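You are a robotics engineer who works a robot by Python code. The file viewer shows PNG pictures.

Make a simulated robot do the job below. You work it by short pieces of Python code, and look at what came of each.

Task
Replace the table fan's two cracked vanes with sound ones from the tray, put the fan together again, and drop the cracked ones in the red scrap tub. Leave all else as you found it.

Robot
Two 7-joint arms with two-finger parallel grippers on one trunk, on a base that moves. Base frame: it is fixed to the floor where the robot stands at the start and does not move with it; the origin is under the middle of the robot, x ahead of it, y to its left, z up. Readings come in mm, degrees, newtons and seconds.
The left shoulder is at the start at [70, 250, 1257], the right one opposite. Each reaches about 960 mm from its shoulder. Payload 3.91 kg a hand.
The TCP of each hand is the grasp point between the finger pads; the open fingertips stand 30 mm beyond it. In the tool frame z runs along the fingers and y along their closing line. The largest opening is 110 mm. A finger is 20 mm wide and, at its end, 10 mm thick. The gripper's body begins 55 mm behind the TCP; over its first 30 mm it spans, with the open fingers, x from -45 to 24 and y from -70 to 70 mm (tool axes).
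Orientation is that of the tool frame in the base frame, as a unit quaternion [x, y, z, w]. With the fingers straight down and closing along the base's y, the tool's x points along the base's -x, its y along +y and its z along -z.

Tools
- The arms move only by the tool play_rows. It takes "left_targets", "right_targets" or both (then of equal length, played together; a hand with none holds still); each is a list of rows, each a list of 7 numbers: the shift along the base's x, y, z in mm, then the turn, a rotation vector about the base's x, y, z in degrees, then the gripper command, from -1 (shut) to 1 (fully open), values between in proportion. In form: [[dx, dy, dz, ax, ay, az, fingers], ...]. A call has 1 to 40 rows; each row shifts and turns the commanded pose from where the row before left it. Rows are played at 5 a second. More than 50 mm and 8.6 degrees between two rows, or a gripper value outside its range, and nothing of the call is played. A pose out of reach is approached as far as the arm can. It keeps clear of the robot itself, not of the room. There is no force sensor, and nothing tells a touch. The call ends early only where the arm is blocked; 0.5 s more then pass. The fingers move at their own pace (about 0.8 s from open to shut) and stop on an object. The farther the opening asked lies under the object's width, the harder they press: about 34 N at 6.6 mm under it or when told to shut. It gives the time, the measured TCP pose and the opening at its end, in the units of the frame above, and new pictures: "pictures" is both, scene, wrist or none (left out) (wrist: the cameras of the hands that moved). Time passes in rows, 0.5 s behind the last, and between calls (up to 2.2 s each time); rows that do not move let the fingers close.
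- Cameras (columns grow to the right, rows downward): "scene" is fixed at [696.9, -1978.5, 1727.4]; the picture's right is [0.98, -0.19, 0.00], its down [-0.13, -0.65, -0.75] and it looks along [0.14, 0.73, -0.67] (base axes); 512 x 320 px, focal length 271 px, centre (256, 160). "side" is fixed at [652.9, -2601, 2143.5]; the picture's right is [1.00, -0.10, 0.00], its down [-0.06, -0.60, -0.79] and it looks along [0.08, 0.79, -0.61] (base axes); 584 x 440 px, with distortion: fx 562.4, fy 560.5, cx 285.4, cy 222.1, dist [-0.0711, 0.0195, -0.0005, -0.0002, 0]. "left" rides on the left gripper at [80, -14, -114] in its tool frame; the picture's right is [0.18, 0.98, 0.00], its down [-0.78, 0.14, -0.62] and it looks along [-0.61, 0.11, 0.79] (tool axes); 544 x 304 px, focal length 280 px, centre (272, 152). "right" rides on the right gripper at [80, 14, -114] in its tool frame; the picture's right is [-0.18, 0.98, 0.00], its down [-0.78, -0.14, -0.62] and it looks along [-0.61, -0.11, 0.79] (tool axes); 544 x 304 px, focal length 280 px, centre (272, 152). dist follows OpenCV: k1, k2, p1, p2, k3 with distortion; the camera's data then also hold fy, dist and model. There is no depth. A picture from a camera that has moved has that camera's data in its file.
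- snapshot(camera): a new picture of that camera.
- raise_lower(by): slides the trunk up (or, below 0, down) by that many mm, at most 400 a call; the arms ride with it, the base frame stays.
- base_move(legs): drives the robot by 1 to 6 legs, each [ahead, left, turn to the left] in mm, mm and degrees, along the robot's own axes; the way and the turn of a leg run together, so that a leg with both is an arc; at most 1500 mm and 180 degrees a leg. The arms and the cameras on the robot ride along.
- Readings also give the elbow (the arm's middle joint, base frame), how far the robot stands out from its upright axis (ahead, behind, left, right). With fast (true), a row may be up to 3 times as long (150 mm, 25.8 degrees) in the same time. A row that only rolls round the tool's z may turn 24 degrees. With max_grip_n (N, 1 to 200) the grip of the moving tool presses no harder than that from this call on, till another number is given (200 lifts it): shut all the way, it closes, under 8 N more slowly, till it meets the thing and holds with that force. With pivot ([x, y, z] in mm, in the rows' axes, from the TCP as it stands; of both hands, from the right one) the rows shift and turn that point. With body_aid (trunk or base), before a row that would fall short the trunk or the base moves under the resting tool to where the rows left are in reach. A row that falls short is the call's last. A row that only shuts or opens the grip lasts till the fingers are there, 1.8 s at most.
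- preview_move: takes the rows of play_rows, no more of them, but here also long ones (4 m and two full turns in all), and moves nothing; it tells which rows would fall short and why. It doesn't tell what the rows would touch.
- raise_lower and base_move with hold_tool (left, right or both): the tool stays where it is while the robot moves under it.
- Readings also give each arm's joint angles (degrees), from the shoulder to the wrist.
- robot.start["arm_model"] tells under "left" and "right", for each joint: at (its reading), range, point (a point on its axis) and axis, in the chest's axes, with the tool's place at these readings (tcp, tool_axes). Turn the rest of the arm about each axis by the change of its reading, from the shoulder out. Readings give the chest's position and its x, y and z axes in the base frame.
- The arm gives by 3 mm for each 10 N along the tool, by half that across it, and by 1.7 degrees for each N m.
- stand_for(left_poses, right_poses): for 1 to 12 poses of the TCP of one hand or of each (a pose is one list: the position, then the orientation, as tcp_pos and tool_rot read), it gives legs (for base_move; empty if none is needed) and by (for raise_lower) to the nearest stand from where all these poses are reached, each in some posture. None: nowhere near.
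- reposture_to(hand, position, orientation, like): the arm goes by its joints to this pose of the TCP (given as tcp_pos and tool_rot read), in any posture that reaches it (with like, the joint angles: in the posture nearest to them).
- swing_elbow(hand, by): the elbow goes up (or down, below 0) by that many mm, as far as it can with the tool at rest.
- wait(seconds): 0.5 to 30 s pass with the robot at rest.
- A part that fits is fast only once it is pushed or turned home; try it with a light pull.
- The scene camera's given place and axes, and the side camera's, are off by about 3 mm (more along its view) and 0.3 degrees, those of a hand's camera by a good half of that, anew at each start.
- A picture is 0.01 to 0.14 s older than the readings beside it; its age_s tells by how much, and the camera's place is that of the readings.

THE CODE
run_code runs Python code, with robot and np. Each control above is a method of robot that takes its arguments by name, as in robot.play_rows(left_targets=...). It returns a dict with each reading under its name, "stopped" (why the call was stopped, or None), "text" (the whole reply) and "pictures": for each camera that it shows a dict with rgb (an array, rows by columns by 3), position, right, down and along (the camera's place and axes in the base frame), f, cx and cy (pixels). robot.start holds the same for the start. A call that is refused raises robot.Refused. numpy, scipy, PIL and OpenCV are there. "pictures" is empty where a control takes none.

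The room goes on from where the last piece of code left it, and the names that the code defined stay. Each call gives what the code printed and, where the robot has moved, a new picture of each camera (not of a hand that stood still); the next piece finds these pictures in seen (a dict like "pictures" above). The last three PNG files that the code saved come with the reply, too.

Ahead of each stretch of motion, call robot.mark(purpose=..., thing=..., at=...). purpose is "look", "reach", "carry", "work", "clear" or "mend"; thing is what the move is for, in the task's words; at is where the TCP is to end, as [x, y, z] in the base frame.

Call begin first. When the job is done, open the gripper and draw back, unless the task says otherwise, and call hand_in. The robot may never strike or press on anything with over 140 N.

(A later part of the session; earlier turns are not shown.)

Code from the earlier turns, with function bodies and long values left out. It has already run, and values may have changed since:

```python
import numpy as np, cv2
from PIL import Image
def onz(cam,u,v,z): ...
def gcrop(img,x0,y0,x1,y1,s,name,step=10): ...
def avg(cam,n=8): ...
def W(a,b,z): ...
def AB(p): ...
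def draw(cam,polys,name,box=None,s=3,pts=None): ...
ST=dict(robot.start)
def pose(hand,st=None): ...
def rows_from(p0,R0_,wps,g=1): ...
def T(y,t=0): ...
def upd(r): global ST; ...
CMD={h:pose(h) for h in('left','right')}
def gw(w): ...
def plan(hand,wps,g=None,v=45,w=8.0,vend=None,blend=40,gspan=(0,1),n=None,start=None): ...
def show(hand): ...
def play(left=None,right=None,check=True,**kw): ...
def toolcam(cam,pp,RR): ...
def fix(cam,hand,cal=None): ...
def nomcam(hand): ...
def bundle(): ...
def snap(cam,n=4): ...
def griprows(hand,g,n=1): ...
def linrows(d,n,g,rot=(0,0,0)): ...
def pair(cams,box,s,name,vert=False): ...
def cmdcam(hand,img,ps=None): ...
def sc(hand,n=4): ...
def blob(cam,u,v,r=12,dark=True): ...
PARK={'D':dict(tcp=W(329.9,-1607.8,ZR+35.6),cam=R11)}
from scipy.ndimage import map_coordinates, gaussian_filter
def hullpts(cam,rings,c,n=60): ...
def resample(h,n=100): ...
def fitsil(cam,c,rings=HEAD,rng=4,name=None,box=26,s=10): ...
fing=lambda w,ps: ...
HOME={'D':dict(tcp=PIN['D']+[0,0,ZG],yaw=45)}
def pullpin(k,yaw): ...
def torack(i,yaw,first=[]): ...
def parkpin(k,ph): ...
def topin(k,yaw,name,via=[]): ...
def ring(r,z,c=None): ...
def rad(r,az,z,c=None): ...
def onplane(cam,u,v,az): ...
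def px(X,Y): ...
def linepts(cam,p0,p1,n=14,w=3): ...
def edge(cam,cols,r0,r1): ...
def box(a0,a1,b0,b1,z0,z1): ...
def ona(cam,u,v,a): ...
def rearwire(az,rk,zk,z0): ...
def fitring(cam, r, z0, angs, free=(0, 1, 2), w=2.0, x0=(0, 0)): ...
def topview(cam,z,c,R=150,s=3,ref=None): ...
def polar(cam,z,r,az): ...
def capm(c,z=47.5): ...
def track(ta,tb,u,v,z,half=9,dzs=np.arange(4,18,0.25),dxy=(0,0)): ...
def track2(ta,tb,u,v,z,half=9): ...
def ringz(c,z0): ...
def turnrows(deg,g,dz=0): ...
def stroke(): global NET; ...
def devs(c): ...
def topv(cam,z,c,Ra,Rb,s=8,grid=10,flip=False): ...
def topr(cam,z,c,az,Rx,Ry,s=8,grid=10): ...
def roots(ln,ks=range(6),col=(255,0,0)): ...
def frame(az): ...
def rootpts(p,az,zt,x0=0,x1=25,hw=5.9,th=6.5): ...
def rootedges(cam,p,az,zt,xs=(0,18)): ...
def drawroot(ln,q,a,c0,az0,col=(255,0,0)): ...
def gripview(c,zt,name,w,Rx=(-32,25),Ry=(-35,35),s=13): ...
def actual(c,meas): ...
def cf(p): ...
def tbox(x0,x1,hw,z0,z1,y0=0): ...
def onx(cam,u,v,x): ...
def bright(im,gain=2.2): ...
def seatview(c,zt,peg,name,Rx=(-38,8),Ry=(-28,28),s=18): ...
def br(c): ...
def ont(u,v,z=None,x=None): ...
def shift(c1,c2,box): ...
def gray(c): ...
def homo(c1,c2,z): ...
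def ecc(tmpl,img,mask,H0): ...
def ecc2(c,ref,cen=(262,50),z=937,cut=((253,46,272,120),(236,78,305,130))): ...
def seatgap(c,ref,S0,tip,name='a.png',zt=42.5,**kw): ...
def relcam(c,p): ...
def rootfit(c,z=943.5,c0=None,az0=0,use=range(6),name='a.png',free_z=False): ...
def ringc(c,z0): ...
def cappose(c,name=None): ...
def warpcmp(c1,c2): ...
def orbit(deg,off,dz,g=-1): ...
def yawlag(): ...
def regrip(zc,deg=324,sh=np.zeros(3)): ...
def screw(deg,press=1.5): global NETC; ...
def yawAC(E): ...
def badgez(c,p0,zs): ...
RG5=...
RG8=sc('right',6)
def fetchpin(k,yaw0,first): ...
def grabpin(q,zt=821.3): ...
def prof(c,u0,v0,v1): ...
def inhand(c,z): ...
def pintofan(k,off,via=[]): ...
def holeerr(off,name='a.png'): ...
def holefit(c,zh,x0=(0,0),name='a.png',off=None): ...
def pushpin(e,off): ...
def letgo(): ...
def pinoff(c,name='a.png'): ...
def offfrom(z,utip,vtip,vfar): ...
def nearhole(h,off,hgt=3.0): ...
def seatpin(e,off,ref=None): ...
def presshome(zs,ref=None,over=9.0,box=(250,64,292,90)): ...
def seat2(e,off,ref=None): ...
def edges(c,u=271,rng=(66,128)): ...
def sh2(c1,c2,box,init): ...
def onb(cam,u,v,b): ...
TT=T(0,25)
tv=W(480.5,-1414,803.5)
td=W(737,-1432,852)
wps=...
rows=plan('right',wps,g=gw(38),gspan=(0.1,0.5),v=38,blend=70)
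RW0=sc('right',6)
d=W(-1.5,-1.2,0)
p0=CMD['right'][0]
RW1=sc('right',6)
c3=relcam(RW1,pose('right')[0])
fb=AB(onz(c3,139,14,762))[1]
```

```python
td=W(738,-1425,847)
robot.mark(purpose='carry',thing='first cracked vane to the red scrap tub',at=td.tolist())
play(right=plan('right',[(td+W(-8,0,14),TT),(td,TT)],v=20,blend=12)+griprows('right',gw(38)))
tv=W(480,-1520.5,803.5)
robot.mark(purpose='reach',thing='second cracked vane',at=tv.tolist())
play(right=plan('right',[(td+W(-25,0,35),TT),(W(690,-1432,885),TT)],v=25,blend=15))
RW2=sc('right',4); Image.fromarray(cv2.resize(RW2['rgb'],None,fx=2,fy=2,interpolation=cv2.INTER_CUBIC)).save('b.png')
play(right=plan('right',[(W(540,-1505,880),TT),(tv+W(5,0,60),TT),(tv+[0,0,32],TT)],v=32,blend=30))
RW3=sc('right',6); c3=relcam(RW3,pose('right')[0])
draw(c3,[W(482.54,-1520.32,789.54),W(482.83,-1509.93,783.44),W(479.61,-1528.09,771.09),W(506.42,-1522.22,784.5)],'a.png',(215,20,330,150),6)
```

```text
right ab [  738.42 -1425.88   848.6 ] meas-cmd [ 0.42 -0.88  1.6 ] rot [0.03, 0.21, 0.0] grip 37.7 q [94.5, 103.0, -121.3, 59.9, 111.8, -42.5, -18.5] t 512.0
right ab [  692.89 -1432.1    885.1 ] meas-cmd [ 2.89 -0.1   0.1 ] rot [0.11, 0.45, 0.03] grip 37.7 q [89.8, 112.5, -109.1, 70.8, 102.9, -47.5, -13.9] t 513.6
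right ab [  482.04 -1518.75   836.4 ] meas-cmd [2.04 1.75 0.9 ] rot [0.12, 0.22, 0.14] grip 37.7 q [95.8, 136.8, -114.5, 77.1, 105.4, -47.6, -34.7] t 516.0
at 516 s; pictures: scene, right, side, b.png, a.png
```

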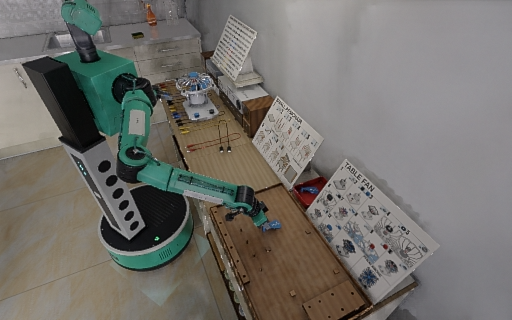

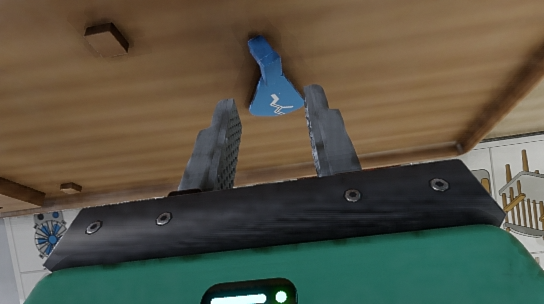

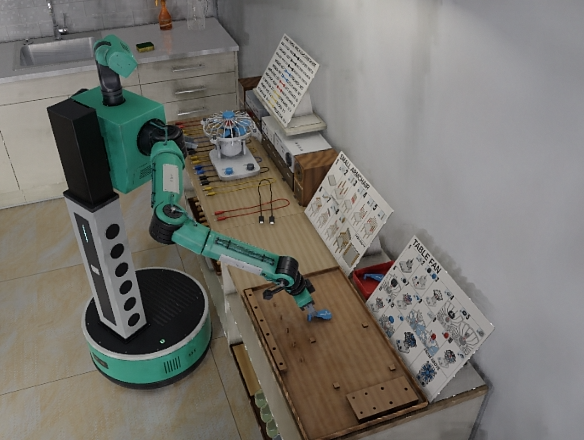

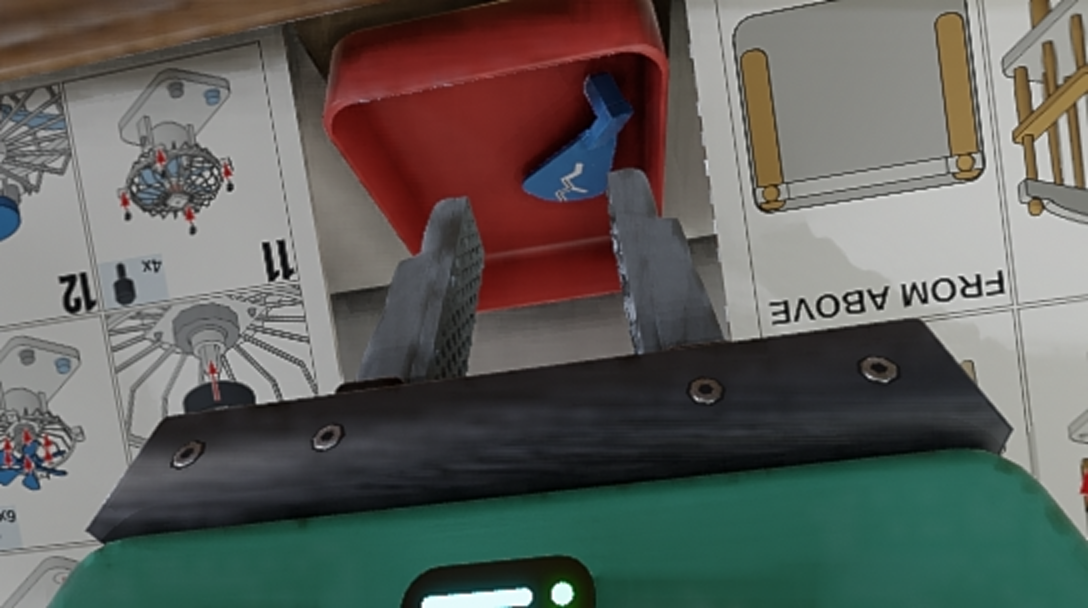

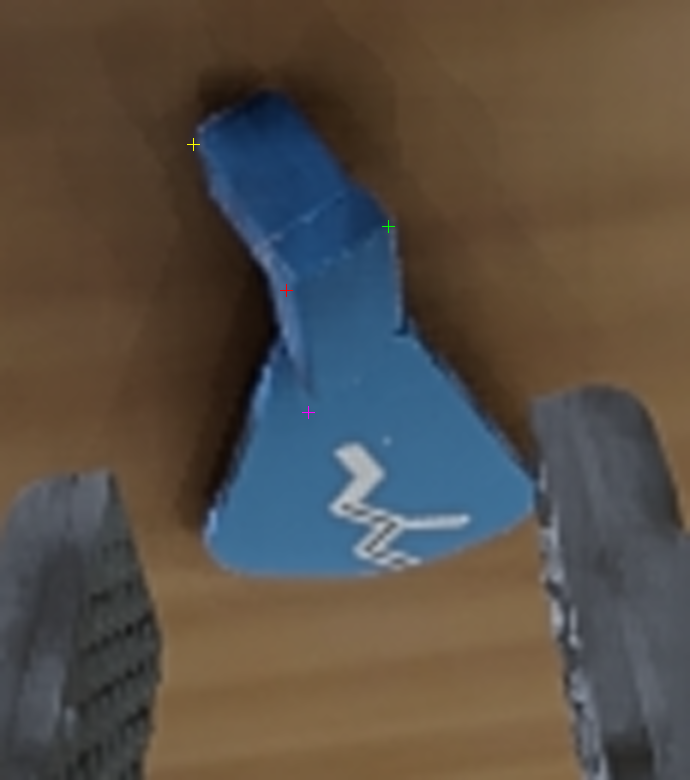

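```python
p0=CMD['right'][0]; d=W(-1.3,0,0)
play(right=plan('right',[(p0+d+[0,0,-14],TT),(p0+d+[0,0,-32.5],TT)],v=14,blend=4)+griprows('right',-1))
print(ST['right_grip_width']); assert 8<ST['right_grip_width']<22
td=W(738,-1470,847)
robot.mark(purpose='carry',thing='second cracked vane to the red scrap tub',at=td.tolist())
p0=CMD['right'][0]
play(right=plan('right',[(p0+[0,0,55],TT),(W(600,-1490,885),TT),(W(700,-1470,878),TT),(td,TT)],v=28,blend=30))
RW4=sc('right',4); Image.fromarray(cv2.resize(RW4['rgb'],None,fx=2,fy=2,interpolation=cv2.INTER_CUBIC)).save('a.png')
```

```text
right ab [  479.56 -1519.14   804.2 ] meas-cmd [0.86 1.36 1.2 ] rot [0.02, 0.32, 0.01] grip 11.0 q [99.6, 136.2, -119.1, 74.7, 104.8, -45.5, -36.5] t 517.7
11.0
right ab [  739.53 -1469.26   847.7 ] meas-cmd [1.53 0.74 0.7 ] rot [-0.05, -0.05, -0.01] grip 10.9 q [102.5, 101.3, -128.9, 49.7, 118.7, -45.5, -28.8] t 521.1
at 521 s; pictures: scene, right, side, a.png
```

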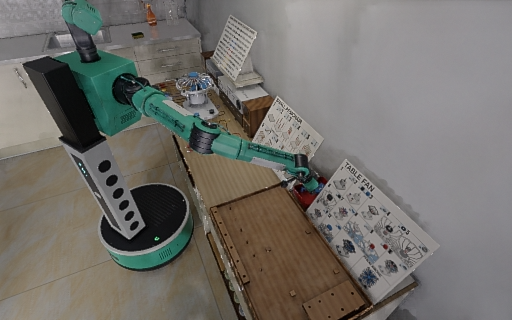

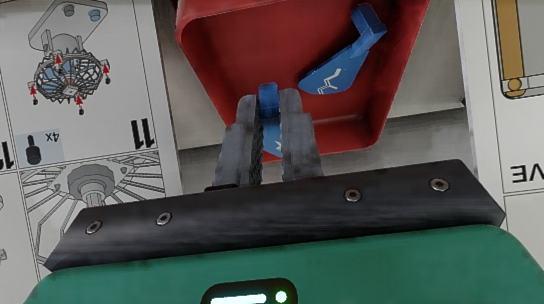

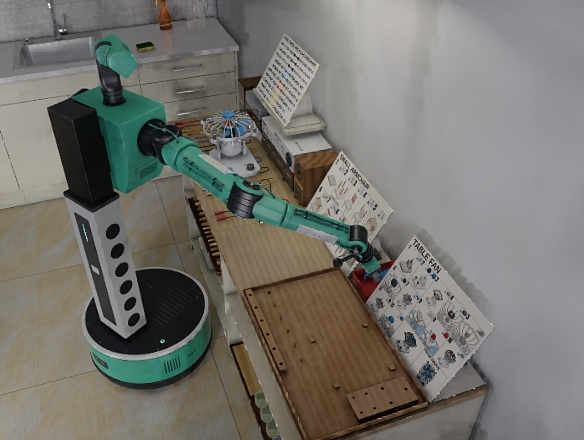

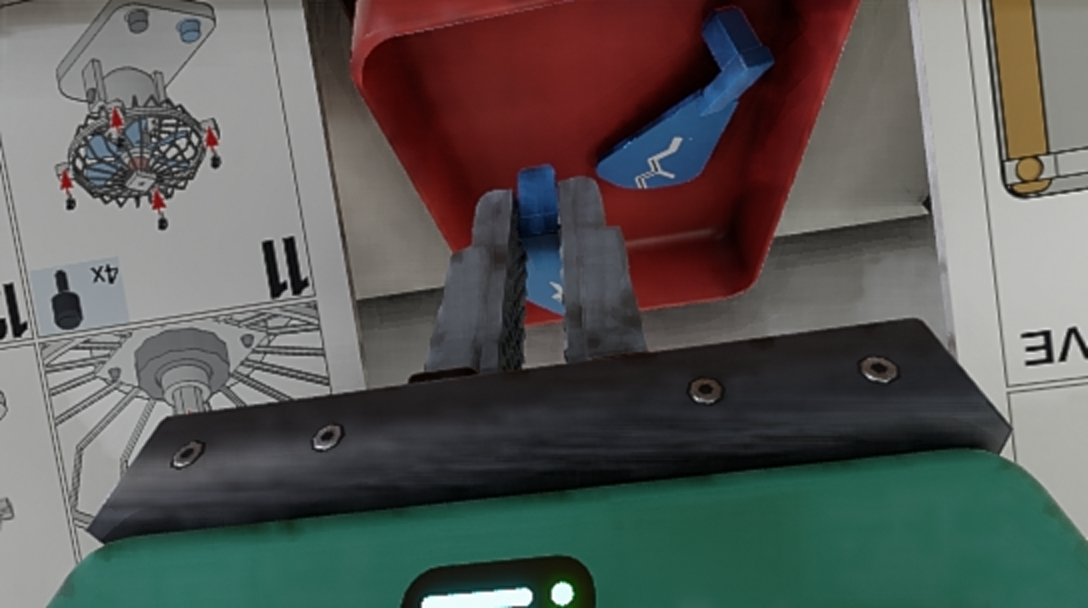

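```python
te=W(640,-1450,960)
robot.mark(purpose='clear',thing='second cracked vane',at=te.tolist())
play(right=griprows('right',gw(40))+[r[:6]+[gw(40)+(gw(70)-gw(40))*min(1,max(0,(i-2)/4))] for i,r in enumerate(plan('right',[(td+W(-30,0,38),TT),(te,TT)],v=28,blend=25))])
RW5=sc('right',6); Image.fromarray(cv2.resize(RW5['rgb'],None,fx=2.2,fy=2.2,interpolation=cv2.INTER_CUBIC)).save('a.png')
s4=avg('side',10)
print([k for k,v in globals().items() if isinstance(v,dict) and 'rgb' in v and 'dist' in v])
s0=robot.start['pictures'].get('side')
print(s0 is not None)
if s0 is not None:
    pair([s0,s4],(180,90,290,195),6,'b.png')
    d=np.abs(gaussian_filter(s0['rgb'].astype(float),(0.7,0.7,0))-gaussian_filter(s4['rgb'].astype(float),(0.7,0.7,0))).sum(2); gcrop(np.repeat(np.clip(d*2,0,255).astype(np.uint8)[...,None],3,2),150,20,510,440,2,'c.png',20)
```

```text
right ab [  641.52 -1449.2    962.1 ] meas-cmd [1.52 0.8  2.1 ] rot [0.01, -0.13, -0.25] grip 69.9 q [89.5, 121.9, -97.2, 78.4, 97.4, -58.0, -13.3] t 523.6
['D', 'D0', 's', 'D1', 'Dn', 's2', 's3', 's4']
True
at 524 s; pictures: scene, right, side, a.png, b.png, c.png
```

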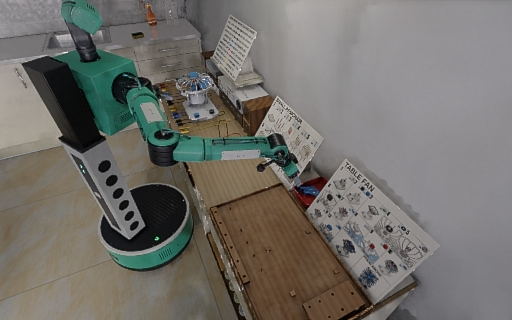

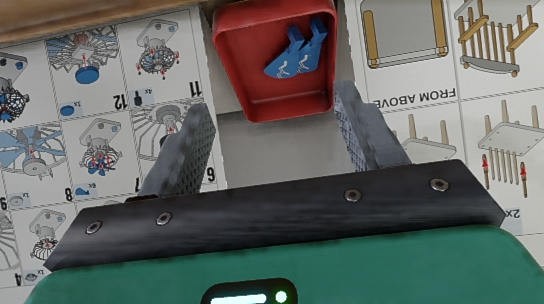

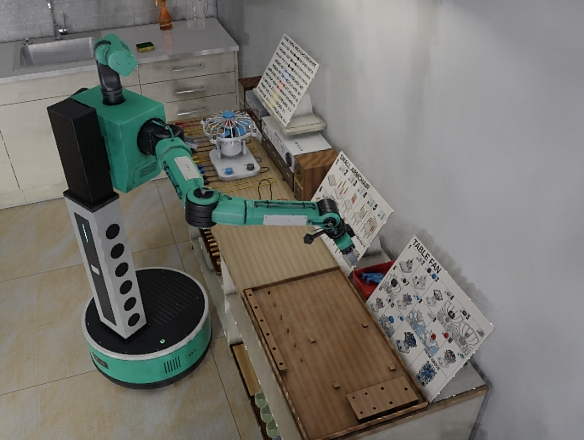

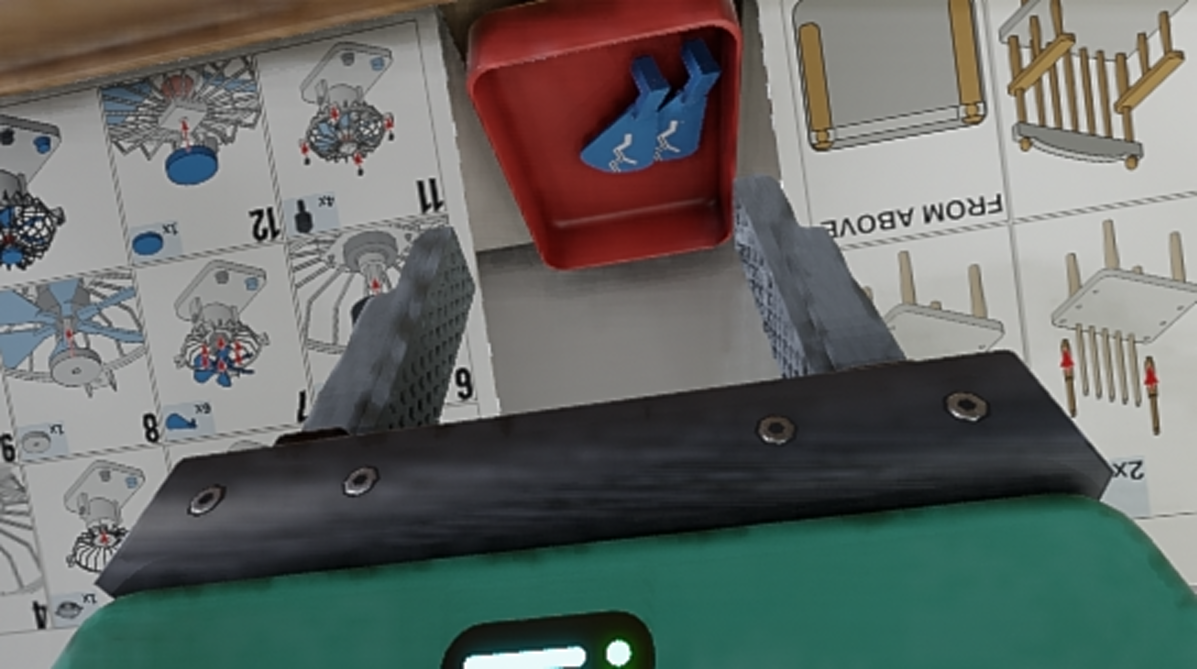

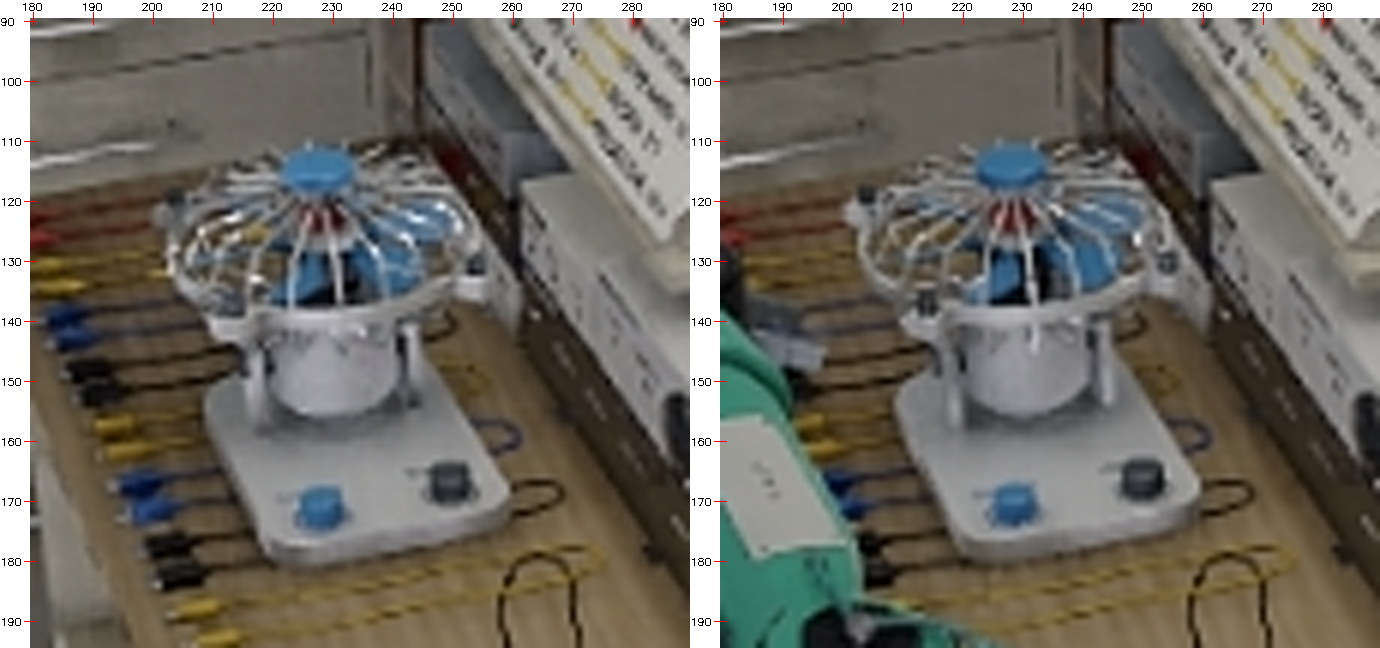

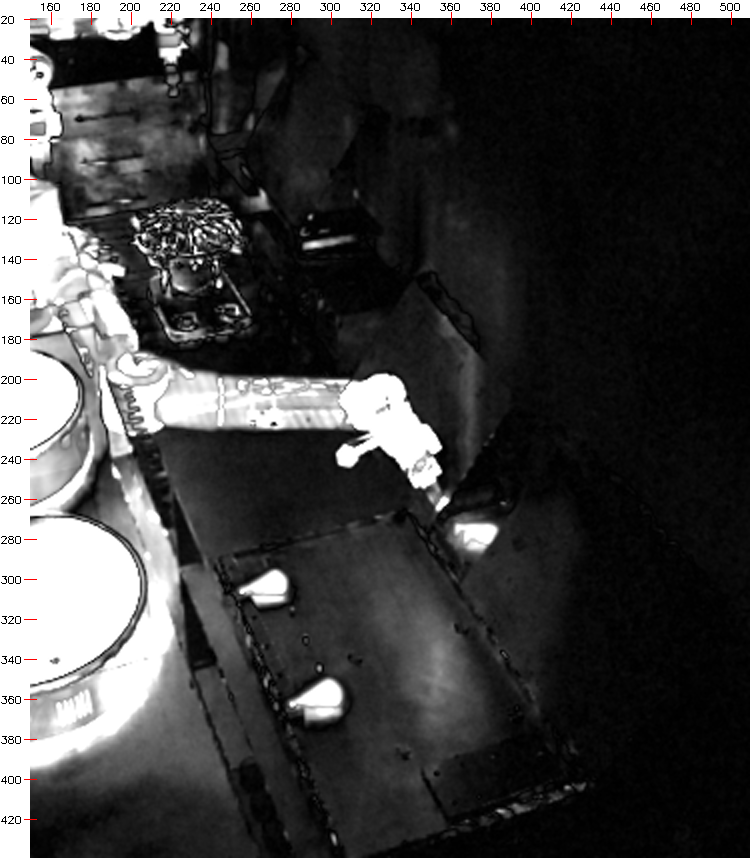

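```python
Hc=HOME['guard']['cam']
def badge_ext(c):
    g=c['rgb'].astype(float); f=gaussian_filter((g[...,2]-g[...,0])/(g.sum(2)+30),0.6); v=np.arange(50,165,0.1); out=[]
    for u in (276,280):
        p=map_coordinates(f,[v,np.full_like(v,u)],order=3); d=np.gradient(gaussian_filter(p,4))
        m=(v>56)&(v<66); m2=(v>150)&(v<160); out.append((round(v[m][np.argmax(d[m])],1),round(v[m2][np.argmin(d[m2])],1)))
    return out
print(badge_ext(Hc),badge_ext(RG8))
for nm,b in dict(spL=(205,62,228,84),spR=(312,58,335,84),earA=(84,88,116,116),earC=(452,20,484,52)).items(): print(nm,shift(Hc,RG8,b), shift(PARK['guard']['cam0'],RG5,b))
pair([Hc,RG8],(235,40,305,85),9,'a.png')
l=sc('left',6); gcrop(l['rgb'],100,60,340,200,5,'b.png')
print(ST['left_grip_width'],ST['right_grip_width'])
```

```text
[(np.float64(60.9), np.float64(156.4)), (np.float64(61.0), np.float64(154.2))] [(np.float64(61.2), np.float64(156.8)), (np.float64(61.3), np.float64(154.9))]
spL [-0.69, 0.2, 0.87] [0.54, -0.36, 0.79]
spR [2.53, -1.44, 0.89] [0.21, -0.08, 0.99]
earA [-1.13, 0.54, 0.95] [-1.28, 0.65, 0.99]
earC [0.58, -0.44, 0.99] [0.46, -0.61, 1.0]
53.8 69.9
at 524 s; pictures: a.png, b.png
```

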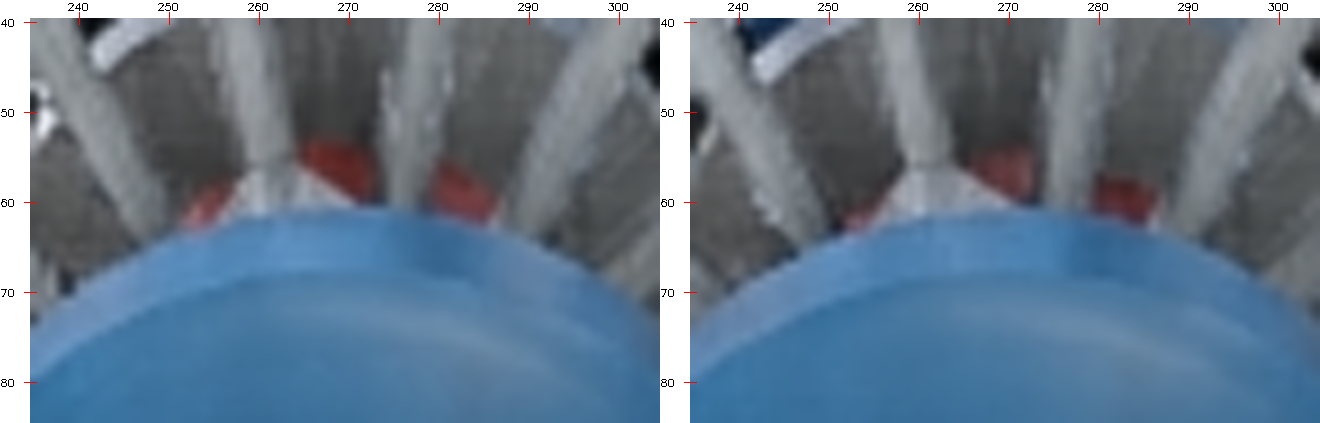

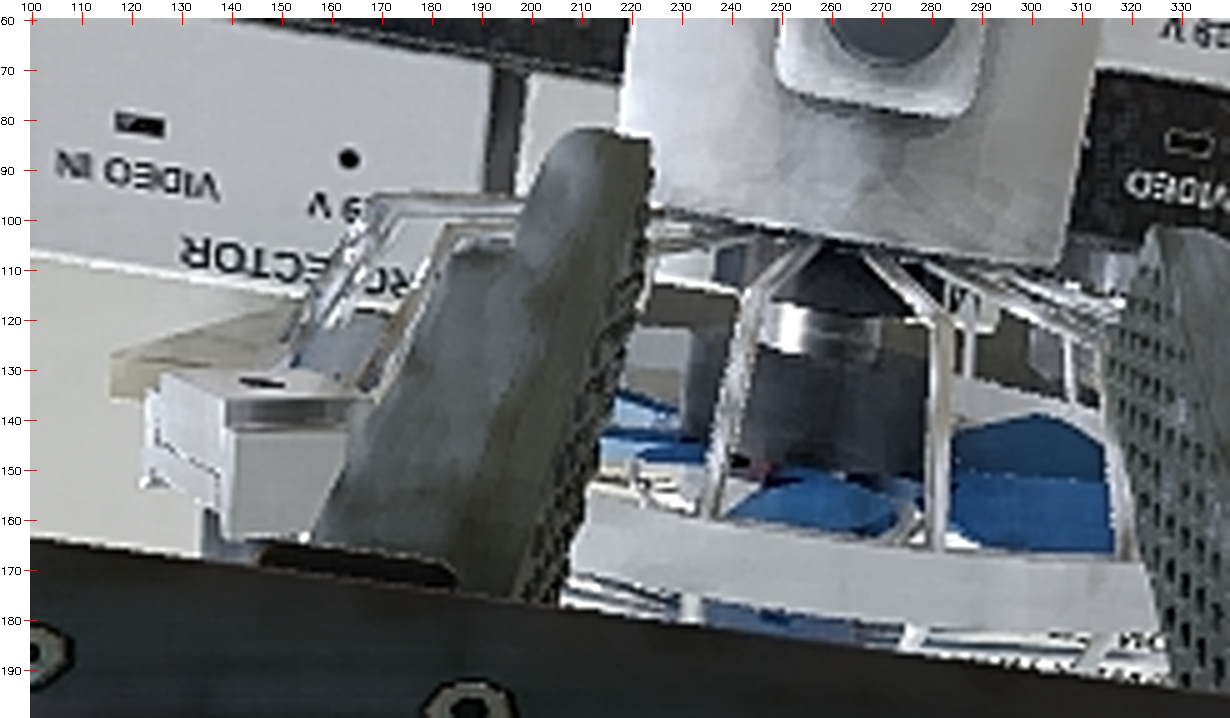

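Request:
hand_in()

```text
Handed in.
```

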